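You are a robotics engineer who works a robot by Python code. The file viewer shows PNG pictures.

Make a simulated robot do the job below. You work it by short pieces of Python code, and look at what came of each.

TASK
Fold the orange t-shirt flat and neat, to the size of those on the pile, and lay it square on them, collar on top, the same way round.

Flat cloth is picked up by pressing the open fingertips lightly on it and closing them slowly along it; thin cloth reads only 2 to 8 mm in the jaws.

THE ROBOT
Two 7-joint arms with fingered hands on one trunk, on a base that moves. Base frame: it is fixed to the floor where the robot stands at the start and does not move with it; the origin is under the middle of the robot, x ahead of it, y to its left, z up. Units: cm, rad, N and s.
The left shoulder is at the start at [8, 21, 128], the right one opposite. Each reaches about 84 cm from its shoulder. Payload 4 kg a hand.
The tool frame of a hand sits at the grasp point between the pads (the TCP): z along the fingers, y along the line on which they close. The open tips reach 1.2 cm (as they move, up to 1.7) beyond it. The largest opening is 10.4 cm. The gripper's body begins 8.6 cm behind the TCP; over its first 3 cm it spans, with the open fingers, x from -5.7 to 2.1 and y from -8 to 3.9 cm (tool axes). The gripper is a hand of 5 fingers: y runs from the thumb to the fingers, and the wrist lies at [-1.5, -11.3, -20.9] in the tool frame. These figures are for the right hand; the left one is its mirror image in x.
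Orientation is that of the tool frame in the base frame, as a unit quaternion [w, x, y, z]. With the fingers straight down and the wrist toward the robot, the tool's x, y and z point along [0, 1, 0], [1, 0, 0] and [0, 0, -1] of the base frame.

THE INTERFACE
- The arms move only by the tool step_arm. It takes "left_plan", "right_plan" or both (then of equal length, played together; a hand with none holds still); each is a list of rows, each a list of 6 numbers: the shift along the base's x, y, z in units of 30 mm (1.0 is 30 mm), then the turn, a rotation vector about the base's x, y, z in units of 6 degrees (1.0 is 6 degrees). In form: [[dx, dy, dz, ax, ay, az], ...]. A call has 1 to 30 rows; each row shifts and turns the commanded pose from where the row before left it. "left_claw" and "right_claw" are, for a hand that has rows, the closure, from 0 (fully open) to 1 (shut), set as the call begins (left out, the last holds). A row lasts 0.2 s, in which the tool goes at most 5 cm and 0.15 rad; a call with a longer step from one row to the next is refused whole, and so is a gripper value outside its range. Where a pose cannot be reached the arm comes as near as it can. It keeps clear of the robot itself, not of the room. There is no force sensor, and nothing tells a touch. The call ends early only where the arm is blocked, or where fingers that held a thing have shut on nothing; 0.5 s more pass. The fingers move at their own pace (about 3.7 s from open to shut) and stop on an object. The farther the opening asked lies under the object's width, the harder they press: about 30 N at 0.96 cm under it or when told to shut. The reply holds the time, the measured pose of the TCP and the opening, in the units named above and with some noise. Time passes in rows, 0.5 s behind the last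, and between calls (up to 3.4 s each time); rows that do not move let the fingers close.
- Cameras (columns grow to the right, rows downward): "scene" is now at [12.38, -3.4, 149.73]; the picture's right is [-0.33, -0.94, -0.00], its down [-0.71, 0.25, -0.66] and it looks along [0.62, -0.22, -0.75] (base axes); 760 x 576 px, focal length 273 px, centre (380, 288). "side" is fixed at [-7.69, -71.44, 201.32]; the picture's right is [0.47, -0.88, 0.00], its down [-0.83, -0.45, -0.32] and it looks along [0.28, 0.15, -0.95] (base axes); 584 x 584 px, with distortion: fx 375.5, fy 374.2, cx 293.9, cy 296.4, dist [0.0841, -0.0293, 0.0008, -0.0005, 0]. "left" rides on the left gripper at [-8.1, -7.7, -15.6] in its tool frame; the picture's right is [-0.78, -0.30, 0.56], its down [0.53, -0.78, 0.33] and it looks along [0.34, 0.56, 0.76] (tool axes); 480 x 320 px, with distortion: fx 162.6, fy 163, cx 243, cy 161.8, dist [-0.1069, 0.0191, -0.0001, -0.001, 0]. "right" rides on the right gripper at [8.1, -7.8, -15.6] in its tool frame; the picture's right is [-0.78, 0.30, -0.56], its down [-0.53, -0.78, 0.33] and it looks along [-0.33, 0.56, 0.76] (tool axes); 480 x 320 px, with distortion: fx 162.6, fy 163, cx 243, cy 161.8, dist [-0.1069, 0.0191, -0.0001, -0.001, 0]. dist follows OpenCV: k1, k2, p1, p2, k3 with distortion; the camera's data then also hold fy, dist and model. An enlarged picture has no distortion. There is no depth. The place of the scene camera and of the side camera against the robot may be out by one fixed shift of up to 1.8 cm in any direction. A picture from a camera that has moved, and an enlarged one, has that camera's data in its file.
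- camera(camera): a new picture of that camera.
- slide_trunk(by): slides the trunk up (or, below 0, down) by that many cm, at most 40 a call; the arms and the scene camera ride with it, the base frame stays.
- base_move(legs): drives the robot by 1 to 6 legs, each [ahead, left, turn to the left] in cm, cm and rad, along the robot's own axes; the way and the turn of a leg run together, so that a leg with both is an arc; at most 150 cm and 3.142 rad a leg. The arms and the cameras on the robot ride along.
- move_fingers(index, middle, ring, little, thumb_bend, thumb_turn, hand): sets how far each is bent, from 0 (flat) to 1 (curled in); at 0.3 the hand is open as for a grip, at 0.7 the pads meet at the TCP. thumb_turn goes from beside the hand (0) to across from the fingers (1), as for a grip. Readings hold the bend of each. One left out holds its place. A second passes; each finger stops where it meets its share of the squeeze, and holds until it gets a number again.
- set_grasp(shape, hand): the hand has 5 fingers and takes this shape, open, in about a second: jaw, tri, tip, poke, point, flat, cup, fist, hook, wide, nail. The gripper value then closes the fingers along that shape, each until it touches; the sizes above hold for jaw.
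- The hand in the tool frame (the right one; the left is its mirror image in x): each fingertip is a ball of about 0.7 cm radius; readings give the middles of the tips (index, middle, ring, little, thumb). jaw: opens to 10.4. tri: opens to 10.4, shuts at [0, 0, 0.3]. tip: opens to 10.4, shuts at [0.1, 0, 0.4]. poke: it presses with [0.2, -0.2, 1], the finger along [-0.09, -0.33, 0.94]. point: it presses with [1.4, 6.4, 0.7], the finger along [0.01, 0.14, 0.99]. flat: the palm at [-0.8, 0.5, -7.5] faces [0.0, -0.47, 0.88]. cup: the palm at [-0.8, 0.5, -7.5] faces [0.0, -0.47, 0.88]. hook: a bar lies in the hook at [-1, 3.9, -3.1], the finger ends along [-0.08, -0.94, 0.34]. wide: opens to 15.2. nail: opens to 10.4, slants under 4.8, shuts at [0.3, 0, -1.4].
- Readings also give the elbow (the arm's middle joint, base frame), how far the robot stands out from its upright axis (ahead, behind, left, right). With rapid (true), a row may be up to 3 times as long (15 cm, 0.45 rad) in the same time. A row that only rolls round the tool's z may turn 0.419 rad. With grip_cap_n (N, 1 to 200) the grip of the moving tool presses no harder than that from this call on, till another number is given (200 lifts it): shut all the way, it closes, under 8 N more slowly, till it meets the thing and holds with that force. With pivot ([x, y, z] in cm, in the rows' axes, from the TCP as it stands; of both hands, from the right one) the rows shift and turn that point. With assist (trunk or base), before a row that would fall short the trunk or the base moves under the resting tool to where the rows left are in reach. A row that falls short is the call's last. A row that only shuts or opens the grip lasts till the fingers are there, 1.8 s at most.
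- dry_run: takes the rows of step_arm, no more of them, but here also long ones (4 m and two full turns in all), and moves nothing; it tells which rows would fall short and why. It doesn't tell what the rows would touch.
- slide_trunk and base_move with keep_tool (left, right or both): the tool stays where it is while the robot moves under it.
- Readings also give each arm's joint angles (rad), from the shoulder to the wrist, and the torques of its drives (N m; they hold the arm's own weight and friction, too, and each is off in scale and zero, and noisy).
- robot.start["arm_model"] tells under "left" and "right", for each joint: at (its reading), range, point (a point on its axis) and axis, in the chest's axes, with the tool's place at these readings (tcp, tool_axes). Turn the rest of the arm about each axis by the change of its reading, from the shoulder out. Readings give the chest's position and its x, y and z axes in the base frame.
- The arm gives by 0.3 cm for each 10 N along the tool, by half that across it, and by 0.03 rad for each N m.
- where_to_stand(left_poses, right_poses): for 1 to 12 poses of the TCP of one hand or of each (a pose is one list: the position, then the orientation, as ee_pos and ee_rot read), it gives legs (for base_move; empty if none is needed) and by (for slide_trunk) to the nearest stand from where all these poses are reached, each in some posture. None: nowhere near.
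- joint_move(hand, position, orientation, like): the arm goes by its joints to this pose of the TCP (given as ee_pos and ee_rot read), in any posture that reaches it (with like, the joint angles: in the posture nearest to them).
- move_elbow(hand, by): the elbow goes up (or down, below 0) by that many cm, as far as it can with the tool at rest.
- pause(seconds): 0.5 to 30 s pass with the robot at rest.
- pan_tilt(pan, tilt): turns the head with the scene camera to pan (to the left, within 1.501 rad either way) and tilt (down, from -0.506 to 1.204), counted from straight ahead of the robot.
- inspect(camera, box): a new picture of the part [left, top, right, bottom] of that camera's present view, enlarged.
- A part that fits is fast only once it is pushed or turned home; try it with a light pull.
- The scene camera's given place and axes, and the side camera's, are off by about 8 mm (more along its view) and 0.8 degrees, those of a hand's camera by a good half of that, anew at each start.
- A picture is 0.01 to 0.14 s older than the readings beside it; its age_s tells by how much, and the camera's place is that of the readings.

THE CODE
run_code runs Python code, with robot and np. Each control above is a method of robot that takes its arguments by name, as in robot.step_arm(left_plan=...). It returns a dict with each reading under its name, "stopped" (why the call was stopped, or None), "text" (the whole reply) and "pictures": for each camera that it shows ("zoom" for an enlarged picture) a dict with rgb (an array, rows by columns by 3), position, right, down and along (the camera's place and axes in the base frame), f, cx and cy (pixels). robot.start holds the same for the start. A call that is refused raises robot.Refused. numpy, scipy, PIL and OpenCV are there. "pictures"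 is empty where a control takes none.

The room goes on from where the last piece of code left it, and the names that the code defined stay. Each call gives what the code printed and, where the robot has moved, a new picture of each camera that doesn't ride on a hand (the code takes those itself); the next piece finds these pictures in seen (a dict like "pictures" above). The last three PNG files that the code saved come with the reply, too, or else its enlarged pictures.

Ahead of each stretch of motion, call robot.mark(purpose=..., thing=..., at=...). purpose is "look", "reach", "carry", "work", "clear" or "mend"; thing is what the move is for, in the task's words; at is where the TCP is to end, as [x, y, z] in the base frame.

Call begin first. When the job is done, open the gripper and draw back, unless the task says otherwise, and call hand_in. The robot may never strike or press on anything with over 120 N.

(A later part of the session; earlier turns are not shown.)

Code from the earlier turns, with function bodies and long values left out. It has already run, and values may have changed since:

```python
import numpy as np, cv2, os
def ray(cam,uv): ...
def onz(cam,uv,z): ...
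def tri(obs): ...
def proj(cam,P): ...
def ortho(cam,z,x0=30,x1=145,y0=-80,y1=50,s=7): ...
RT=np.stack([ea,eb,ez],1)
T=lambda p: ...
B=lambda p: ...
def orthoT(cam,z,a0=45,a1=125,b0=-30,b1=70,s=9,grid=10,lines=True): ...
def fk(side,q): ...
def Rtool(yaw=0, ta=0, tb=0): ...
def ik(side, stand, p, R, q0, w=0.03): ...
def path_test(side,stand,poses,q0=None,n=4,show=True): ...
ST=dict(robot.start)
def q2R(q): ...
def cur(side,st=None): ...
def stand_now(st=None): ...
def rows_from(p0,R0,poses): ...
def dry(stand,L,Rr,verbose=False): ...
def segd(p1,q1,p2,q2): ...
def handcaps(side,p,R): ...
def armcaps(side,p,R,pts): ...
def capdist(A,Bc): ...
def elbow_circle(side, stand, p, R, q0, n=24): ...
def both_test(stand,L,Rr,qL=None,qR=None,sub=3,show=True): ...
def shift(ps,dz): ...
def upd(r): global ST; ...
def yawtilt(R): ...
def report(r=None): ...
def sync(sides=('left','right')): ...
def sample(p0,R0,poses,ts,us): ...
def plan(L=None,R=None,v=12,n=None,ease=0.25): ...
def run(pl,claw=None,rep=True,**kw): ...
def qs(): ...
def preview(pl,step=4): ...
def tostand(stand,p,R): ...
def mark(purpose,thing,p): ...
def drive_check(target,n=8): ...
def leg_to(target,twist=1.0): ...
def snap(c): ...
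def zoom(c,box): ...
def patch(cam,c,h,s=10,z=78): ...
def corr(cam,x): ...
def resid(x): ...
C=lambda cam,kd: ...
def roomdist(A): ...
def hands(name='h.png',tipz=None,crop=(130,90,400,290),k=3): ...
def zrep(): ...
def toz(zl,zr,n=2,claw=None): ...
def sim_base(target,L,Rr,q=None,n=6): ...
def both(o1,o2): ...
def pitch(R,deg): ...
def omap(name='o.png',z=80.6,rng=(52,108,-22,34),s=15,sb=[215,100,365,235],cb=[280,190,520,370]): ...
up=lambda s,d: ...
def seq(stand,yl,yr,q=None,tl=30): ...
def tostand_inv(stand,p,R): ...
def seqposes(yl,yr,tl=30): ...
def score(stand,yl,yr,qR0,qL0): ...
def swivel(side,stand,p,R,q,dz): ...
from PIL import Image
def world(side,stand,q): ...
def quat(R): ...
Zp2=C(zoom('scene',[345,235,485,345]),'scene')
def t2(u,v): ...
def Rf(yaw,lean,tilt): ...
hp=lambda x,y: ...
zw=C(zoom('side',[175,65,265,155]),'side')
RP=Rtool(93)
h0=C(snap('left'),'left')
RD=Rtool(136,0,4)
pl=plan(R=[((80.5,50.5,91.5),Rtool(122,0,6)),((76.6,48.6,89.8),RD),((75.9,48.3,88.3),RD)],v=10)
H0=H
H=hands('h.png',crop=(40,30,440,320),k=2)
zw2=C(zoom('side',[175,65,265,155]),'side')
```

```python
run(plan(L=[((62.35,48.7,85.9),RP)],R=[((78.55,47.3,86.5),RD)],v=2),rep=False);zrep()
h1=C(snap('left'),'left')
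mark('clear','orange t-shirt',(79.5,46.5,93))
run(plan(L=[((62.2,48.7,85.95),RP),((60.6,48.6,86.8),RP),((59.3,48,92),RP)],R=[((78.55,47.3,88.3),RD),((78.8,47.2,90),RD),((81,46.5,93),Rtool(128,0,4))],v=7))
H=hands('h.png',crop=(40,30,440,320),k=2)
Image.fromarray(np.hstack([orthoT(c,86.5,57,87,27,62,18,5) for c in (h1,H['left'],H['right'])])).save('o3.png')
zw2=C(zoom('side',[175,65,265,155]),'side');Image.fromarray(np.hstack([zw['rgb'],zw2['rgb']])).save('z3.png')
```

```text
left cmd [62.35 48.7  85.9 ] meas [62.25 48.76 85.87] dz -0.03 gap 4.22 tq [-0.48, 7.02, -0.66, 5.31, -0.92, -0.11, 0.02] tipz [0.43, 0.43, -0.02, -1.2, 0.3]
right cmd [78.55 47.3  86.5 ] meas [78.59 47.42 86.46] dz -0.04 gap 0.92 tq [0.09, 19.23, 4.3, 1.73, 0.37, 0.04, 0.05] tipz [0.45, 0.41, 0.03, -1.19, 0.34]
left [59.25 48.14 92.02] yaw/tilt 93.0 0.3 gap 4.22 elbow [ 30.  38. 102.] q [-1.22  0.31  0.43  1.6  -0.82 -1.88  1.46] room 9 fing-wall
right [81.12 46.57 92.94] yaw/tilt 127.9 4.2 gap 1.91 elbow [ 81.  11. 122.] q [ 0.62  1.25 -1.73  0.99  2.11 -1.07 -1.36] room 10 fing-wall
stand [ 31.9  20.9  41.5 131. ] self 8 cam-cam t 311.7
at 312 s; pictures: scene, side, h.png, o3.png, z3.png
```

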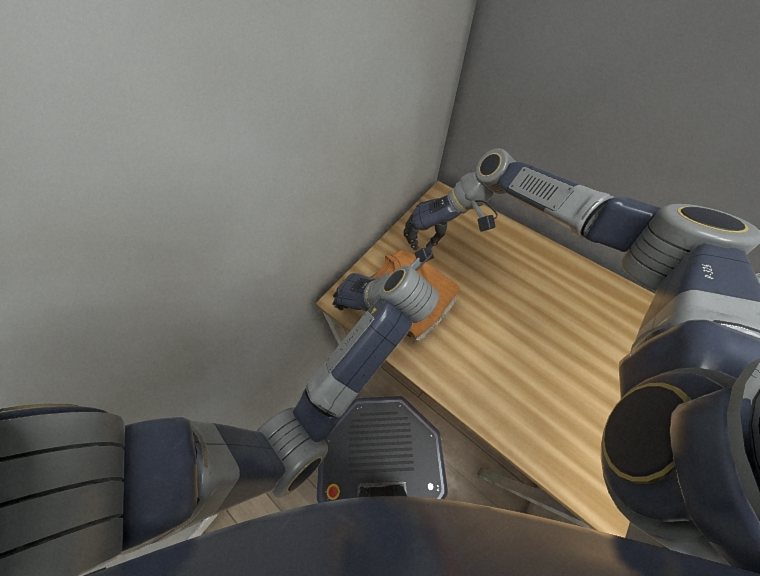

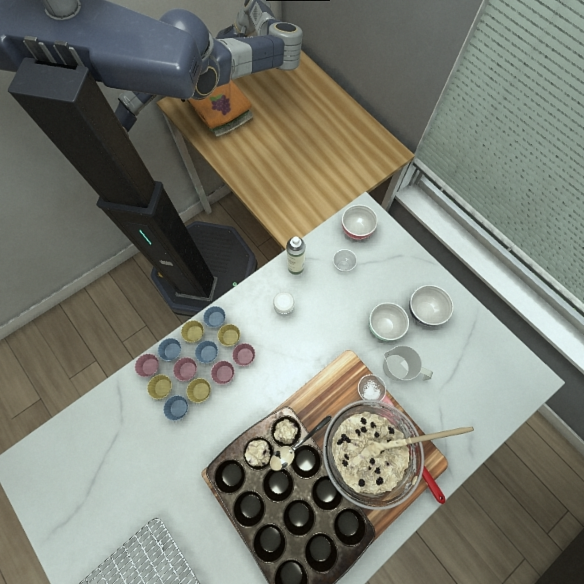

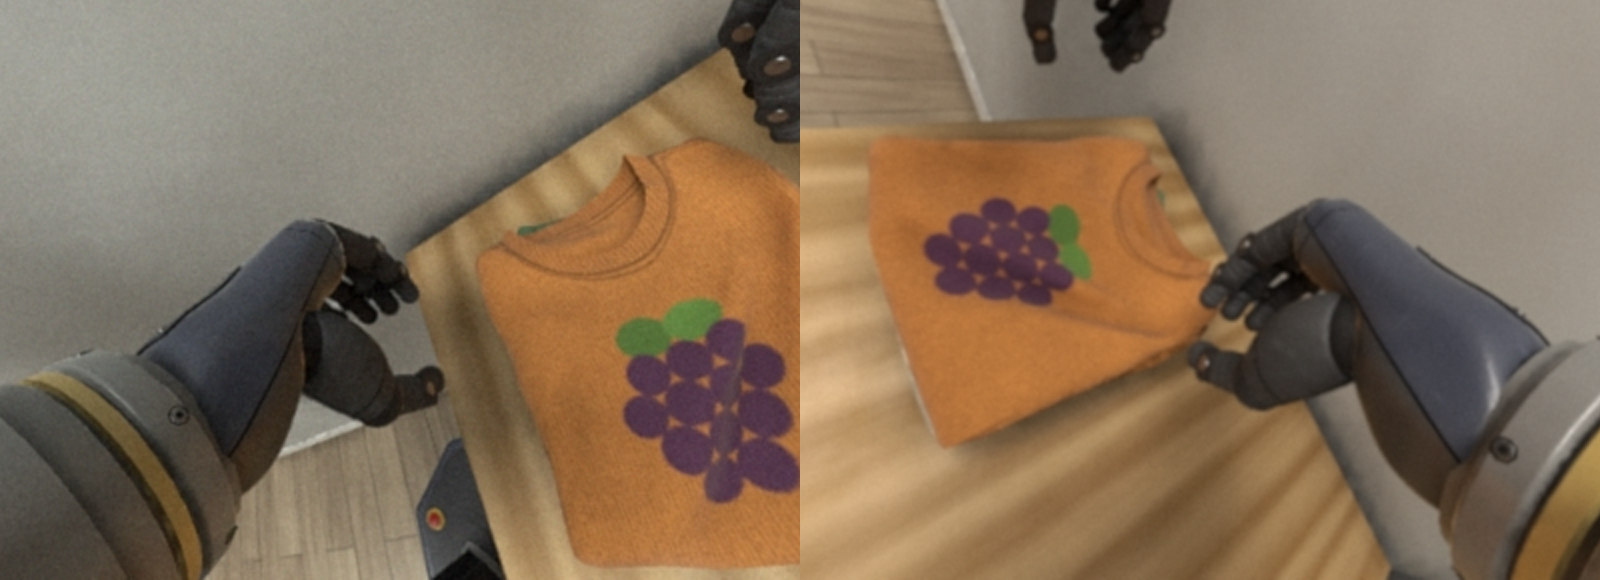

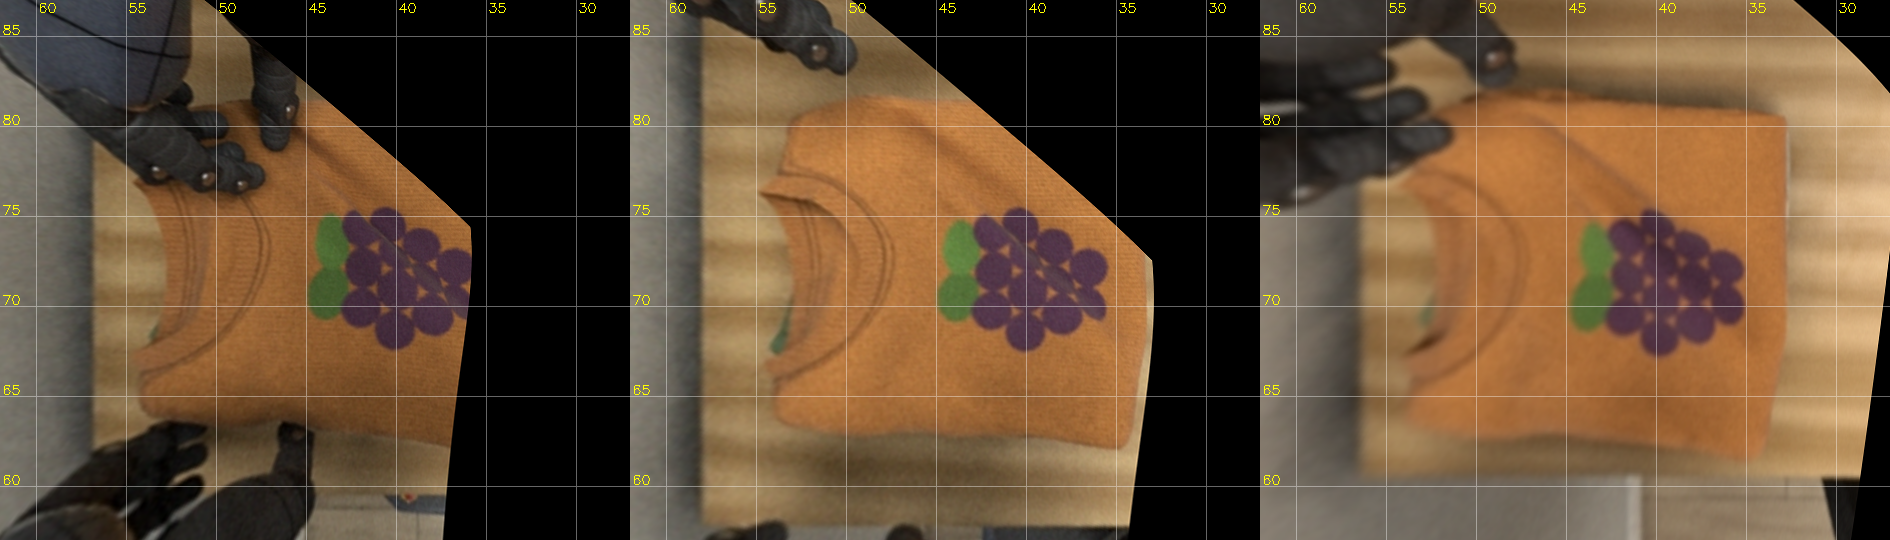

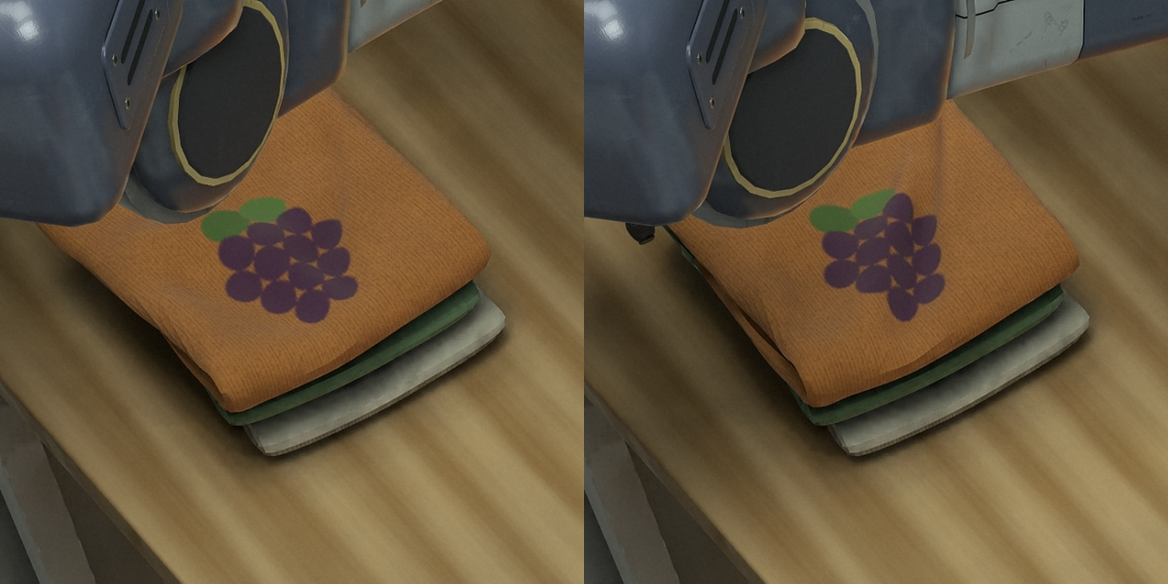

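```python
zl=C(zoom('left',[262,80,478,320]),'left');zr=C(zoom('right',[60,80,270,265]),'right')
Image.fromarray(np.hstack([cv2.resize(z['rgb'],None,fx=2,fy=2,interpolation=cv2.INTER_CUBIC) for z in (zl,zr)])).save('z.png')
# plane sweep on the print, collar and ribbing
zl2=C(zoom('left',[270,120,470,320]),'left')
rg=(60,84,31,57);S=12
zsw=np.arange(84.5,90.01,0.1);cost=[]
def prep(im):
    lab=cv2.cvtColor(im,cv2.COLOR_RGB2LAB).astype(np.float32);g=cv2.GaussianBlur(lab[...,0],(0,0),1.2)-cv2.GaussianBlur(lab[...,0],(0,0),5)
    return g
def og(c,z):
    a,b=np.meshgrid(np.linspace(rg[1],rg[0],(rg[1]-rg[0])*S),np.linspace(rg[3],rg[2],(rg[3]-rg[2])*S),indexing='ij')
    P=np.stack([a.ravel(),b.ravel(),np.full(a.size,z)],1)@RT.T
    uv=proj(c,P).astype(np.float32);return cv2.remap(c['rgb'],uv[:,0].reshape(a.shape),uv[:,1].reshape(a.shape),cv2.INTER_LINEAR)
print(B((70,40,86)),np.array([70,40,86])@RT.T)
bl=lambda x:cv2.GaussianBlur(x,(0,0),9)
for z in zsw:
    A_,B_=prep(og(zl2,z)),prep(og(zr,z));cost.append(bl(A_*B_)/np.sqrt(bl(A_*A_)*bl(B_*B_)+1e-3))
cost=np.array(cost);Z=zsw[cost.argmax(0)];Q=cost.max(0)
print('   b',' '.join('%5d'%b for b in range(54,33,-2)))
for a in range(80,62,-2):
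    print('a',a,' '.join(('%5.1f'%Z[(rg[1]-a)*S,(rg[3]-b)*S] if Q[(rg[1]-a)*S,(rg[3]-b)*S]>0.55 else '    .') for b in range(54,33,-2)))
```

```text
[80.01390795  9.88810062 86.        ] [80.01390795  9.88810062 86.        ]
   b    54    52    50    48    46    44    42    40    38    36    34
a 80     .     .     .     .  86.9     .     .     .     .     .     .
a 78     .     .     .     .  86.8  86.7     .     .     .     .     .
a 76     .     .  86.3  86.2     .     .     .  86.6     .     .     .
a 74     .     .  86.1  85.9     .     .     .     .     .     .     .
a 72     .     .     .  85.1     .     .     .     .     .     .     .
a 70     .     .     .     .     .     .     .     .     .     .     .
a 68     .     .  88.1  88.6     .     .     .     .     .     .     .
a 66     .     .  88.0     .     .     .     .  87.0     .     .     .
a 64     .     .     .  87.4  87.1  87.1     .  87.9     .     .     .
at 312 s; pictures: z.png
```

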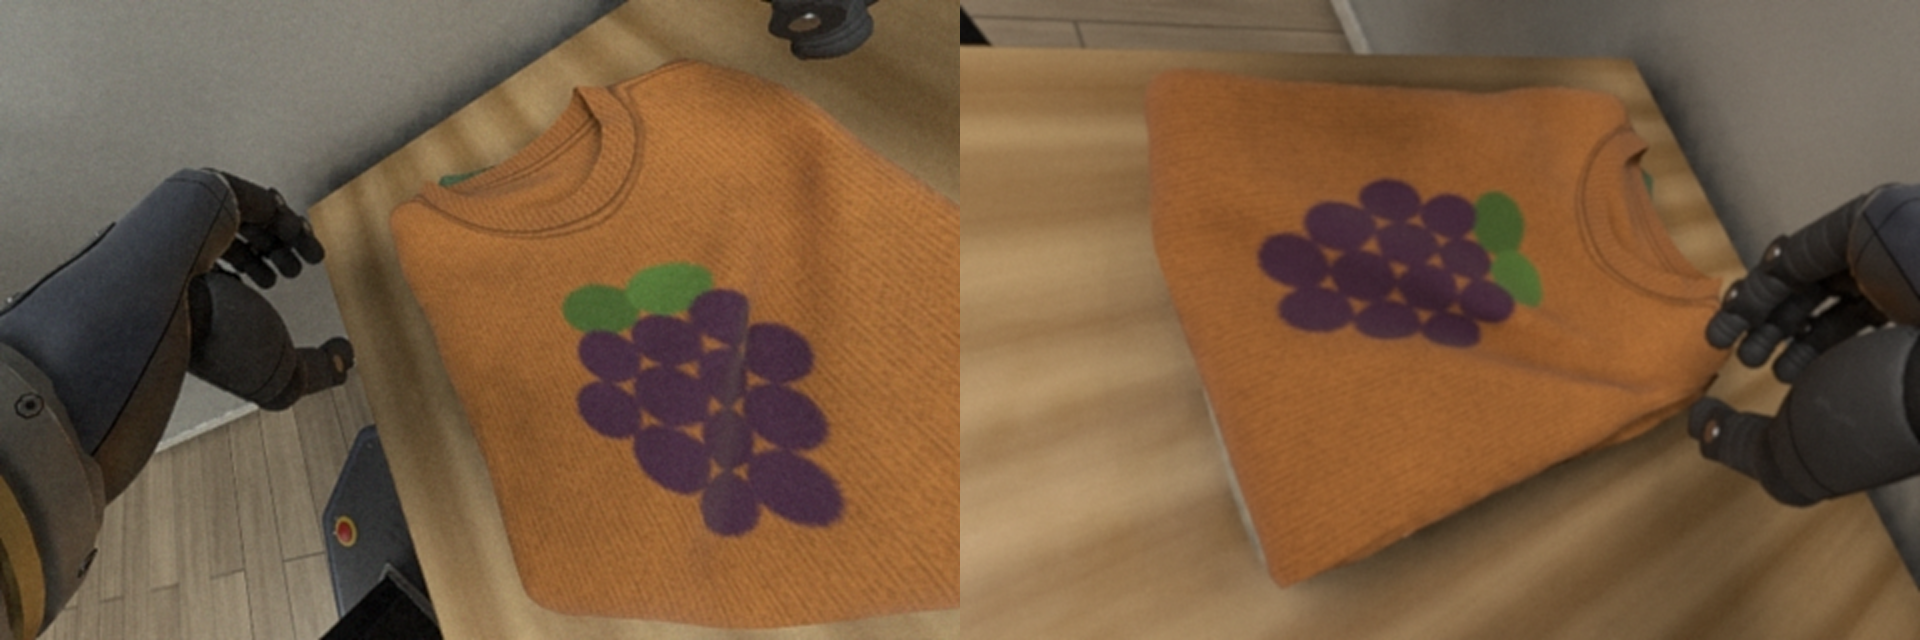

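```python
for n,u,v in (('leaf near',(597,308),(1500,222)),('leaf far',(670,288),(1517,277)),('g1',(610,353),(1450,216)),('g2',(608,408),(1390,201)),('g3',(667,340),(1467,258)),('g4',(673,397),(1408,243)),('g5',(673,460),(1340,226)),
              ('g6',(720,315),(1487,300)),('g7',(723,377),(1428,288)),('g8',(728,437),(1363,276)),('g9',(730,503),(1292,260)),('g10',(779,352),(1452,329)),('g11',(786,417),(1386,319)),('g12',(796,488),(1314,309)),
              ('near tip',(438,183),(1648,149)),('far tip',(577,87),(1730,275)),('near seam',(422,199),(1627,127)),('neck',(590,222),(1580,226)),('near fold',(540,600),(1155,78))):
    print(n,*t2(u,v))
```

```text
leaf near [70.4 43.7 86.8] [0.15 0.15]
leaf far [73.2 43.4 86.7] [0.17 0.17]
g1 [69.7 41.8 87. ] [0.21 0.21]
g2 [68.5 39.9 86.7] [0.22 0.22]
g3 [71.8 41.6 87. ] [0.14 0.14]
g4 [70.7 39.7 87.2] [0.16 0.16]
g5 [69.4 37.8 87.1] [0.18 0.18]
g6 [73.8 41.8 86.7] [0.21 0.21]
g7 [72.6 39.9 86.6] [0.16 0.16]
g8 [71.4 38.  86.6] [0.23 0.23]
g9 [70.2 36.2 86.5] [0.25 0.25]
g10 [74.5 40.1 86.5] [0.18 0.18]
g11 [73.3 38.2 86.4] [0.22 0.22]
g12 [72.1 36.2 86.3] [0.22 0.22]
near tip [67.3 54.  86.4] [0. 0.]
far tip [76.5 55.  86.3] [0.12 0.12]
near seam [65.9 53.2 86.8] [0.16 0.16]
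neck [72.1 46.8 88.2] [0.33 0.33]
near fold [62.5 34.5 87.1] [0.27 0.27]
at 312 s; pictures: none, as the robot has not moved
```

```python
pl=plan(L=[((56,47.5,96),Rtool(75)),((49,46,98),Rtool(50))],R=[((82,41,98),Rtool(115)),((82,26,101),Rtool(90))],v=14)
preview(pl,3)
mark('clear','orange t-shirt',(49,46,98))
run(pl,claw=0.0)
zs=C(zoom('scene',[345,235,475,350]),'scene');Image.fromarray(zs['rgb']).save('z2.png')
zw=C(zoom('side',[175,60,272,157]),'side');Image.fromarray(zw['rgb']).save('z3.png')
hl=C(snap('left'),'left');hr=C(snap('right'),'right')
Image.fromarray(np.hstack([cv2.resize(z['rgb'],None,fx=2,fy=2,interpolation=cv2.INTER_CUBIC) for z in (hl,hr)])).save('h.png')
```

```text
L [58. 48. 94.] e0.0 elb [ 28.  39. 101.] 9 fing-wall | R [82. 44. 96.] e0.0 elb [ 81.   7. 124.] 13 fing-wall | self 10 cam-cam q6 -1.9 -1.0
L [54. 47. 97.] e0.0 elb [ 24.  41. 101.] 10 fing-wall | R [82. 38. 99.] e0.0 elb [ 79.  -0. 128.] 19 fing-wall | self 14 cam-cam q6 -1.9 -0.8
L [51. 46. 98.] e0.0 elb [ 19.  44. 101.] 10 fing-wall | R [ 82.  30. 101.] e0.0 elb [ 75.  -8. 131.] 27 fing-wall | self 20 wrist-upper q6 -1.8 -0.7
L [49. 46. 98.] e0.0 elb [ 17.  46. 102.] 11 fing-wall | R [ 82.  26. 101.] e0.0 elb [ 72. -11. 132.] 30 upper-can | self 20 wrist-upper q6 -1.8 -0.7
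12 rows: every row is in reach
left [48.95 46.05 98.03] yaw/tilt 49.9 0.0 gap 10.1 elbow [ 17.  46. 102.] q [-1.29 -0.23  0.3   2.31 -0.53 -1.78  0.96] room 11 fing-wall
right [ 82.09  26.09 100.92] yaw/tilt 89.9 0.1 gap 9.64 elbow [ 73. -11. 132.] q [ 1.47  1.58 -1.94  1.84  1.93 -0.67 -0.74] room 30 upper-can
stand [ 31.9  20.9  41.5 131. ] self 21 wrist-upper t 314.5
at 315 s; pictures: scene, side, z2.png, z3.png, h.png
```

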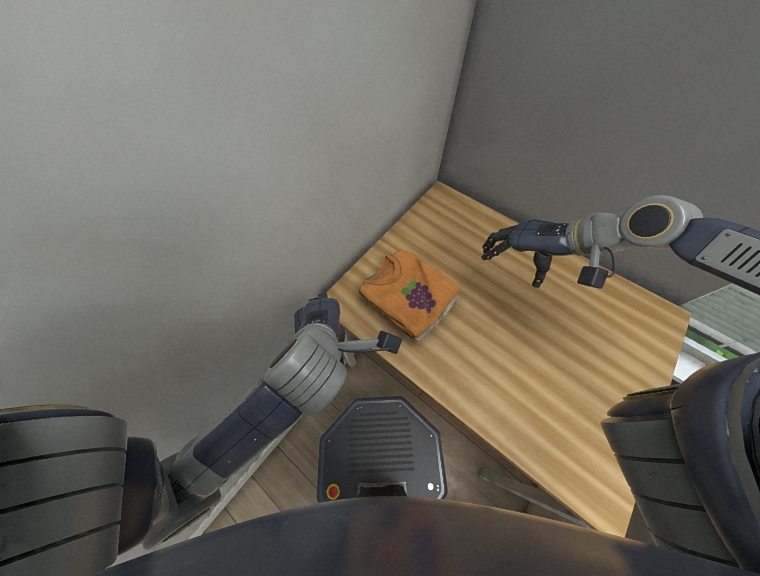

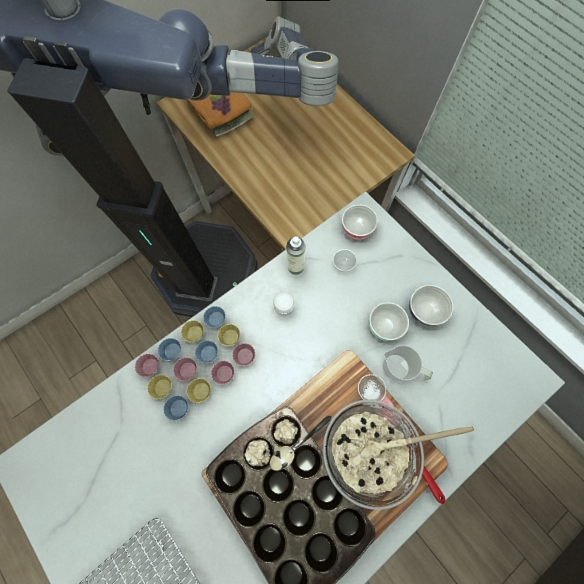

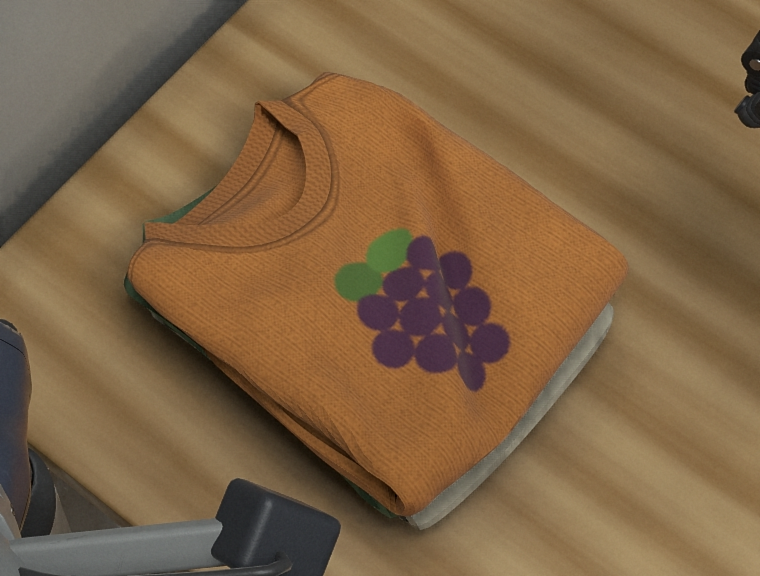

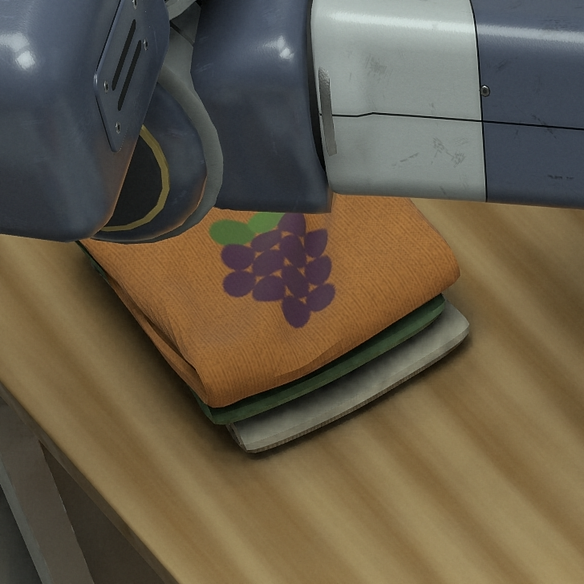

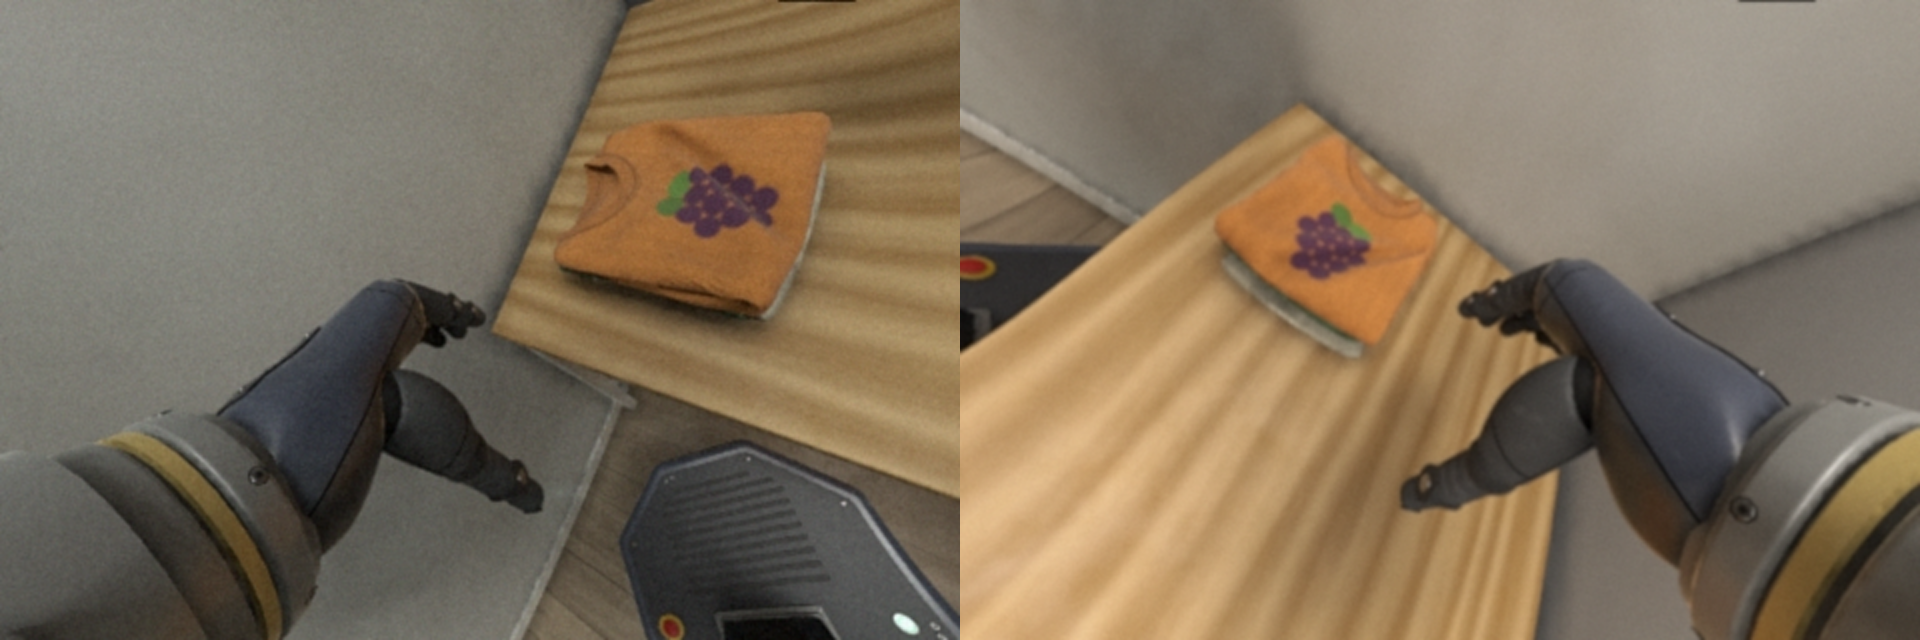

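```python
zl=C(zoom('left',[268,45,428,170]),'left');zr=C(zoom('right',[110,55,260,190]),'right')
Image.fromarray(np.hstack([cv2.resize(z['rgb'],None,fx=2,fy=2,interpolation=cv2.INTER_CUBIC) for z in (zl,zr)])).save('z.png')
def mask(c,z,kind):
    im=orthoT(c,z,55,90,26,62,10,lines=False);hsv=cv2.cvtColor(cv2.GaussianBlur(im,(0,0),1.5),cv2.COLOR_RGB2HSV).astype(int);h,s_,v=hsv[...,0],hsv[...,1],hsv[...,2]
    m=((h>=40)&(h<=90)&(s_>40))|((h>120)&(h<165)) if kind=='g' else ((h<=14)&(s_>140))|((h>120))|((h>=35)&(h<=60)&(s_>100))
    m=cv2.morphologyEx(cv2.morphologyEx(m.astype(np.uint8),cv2.MORPH_CLOSE,np.ones((7,7))),cv2.MORPH_OPEN,np.ones((5,5)))
    cn=max(cv2.findContours(m,cv2.RETR_EXTERNAL,cv2.CHAIN_APPROX_NONE)[0],key=cv2.contourArea);(x,y),(w,hh),an=cv2.minAreaRect(cn)
    print(kind,'centre',round(90-y/10,1),round(62-x/10,1),'size',round(w/10,1),round(hh/10,1),'angle',round(an,1),'area',cv2.contourArea(cn)/100);return im,cn
ig,cg=mask(Zp2,83.4,'g');io,co=mask(zs,86.2,'o')
io=io.copy();cv2.drawContours(io,[cg],-1,(0,255,0),1);cv2.drawContours(io,[co],-1,(255,255,255),1)
Image.fromarray(cv2.resize(np.hstack([ig,io]),None,fx=2,fy=2)).save('o3.png')
Image.fromarray(np.hstack([robot.start['pictures']['side']['rgb'],snap('side')['rgb']])).save('z3.png')
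```

```text
g centre 71.3 44.3 size 21.9 18.6 angle 5.8 area 344.915
o centre 71.1 43.8 size 22.2 19.7 angle 2.9 area 384.685
at 318 s; pictures: z.png, o3.png, z3.png
```

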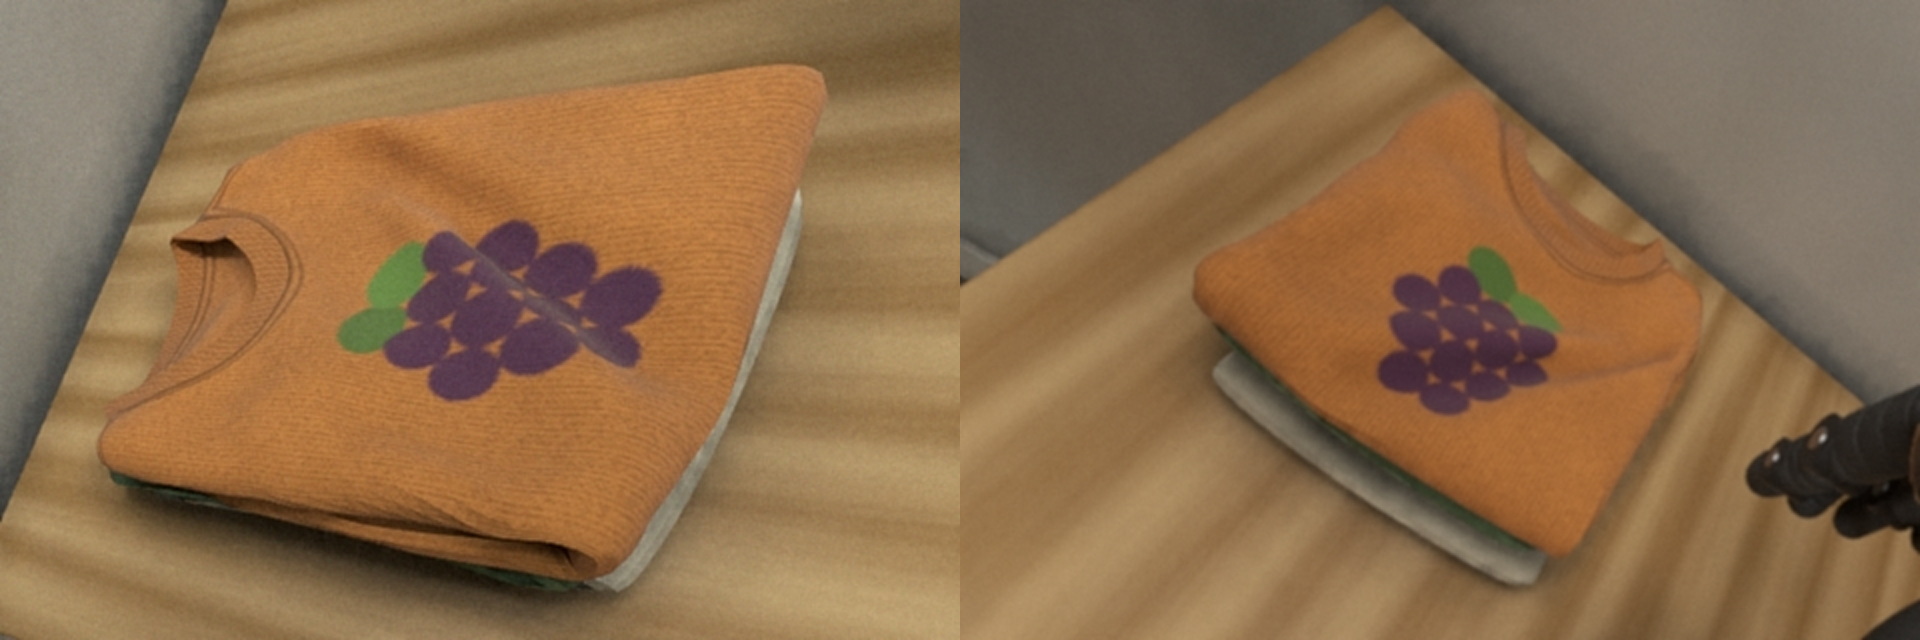

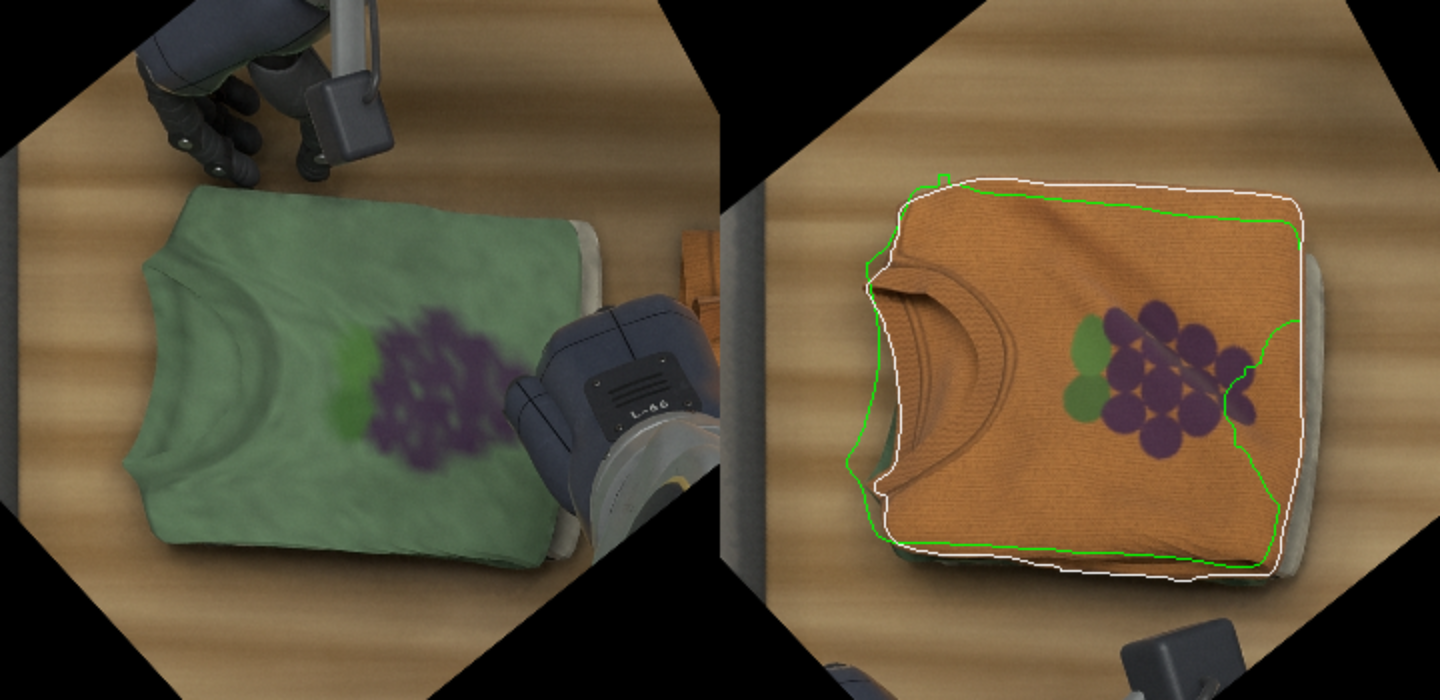

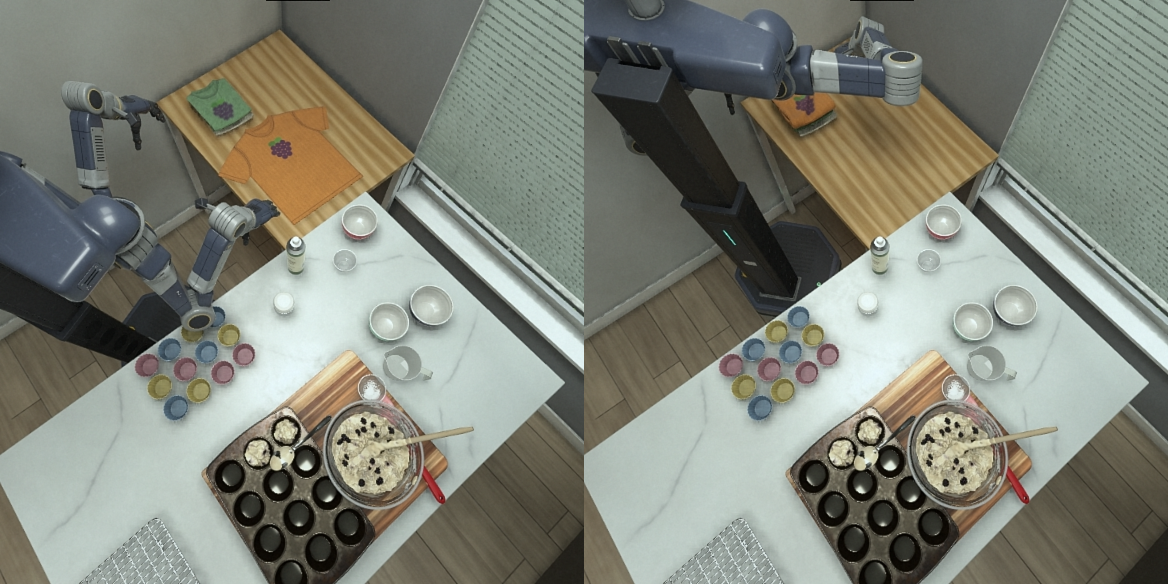

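```python
for n,s_,u,v in (('near tip',(144,224),(107,410),(1508,110)),('far tip',(257,103),(172,240),(1660,240)),('leaf near',(357,281),(370,331),(1494,272)),('g2',(393,348),(463,375),(1416,291)),('g5',(435,353),(538,347),(1413,329)),('g12',(490,342),(622,296),(1444,399)),('g10',(455,270),(507,249),(1523,374)),('far seam',(286,100),(205,213),(1672,276))):
    p,res=tri([(zs,s_),(zl,(u[0]/2,u[1]/2)),(zr,((v[0]-960)/2,v[1]/2))]);print(n,T(p).round(1),np.round(res,2))
print(ST['left_finger_gap'],ST['right_finger_gap'])
```

```text
near tip [65.7 54.1 86.8] [0.39 0.42 0.15]
far tip [76.3 55.  85.9] [0.44 0.33 0.14]
leaf near [70.2 43.6 86.9] [0.37 0.26 0.12]
g2 [68.2 39.9 87. ] [0.36 0.33 0.08]
g5 [69.2 38.  87.2] [0.35 0.37 0.13]
g12 [71.9 36.3 86.3] [0.35 0.33 0.11]
g10 [74.2 40.1 86.3] [0.29 0.32 0.13]
far seam [78.2 54.1 85.2] [0.67 0.57 0.24]
10.1 9.64
at 318 s; pictures: none, as the robot has not moved
```

Request:
hand_in()

```text
Handed in.
```

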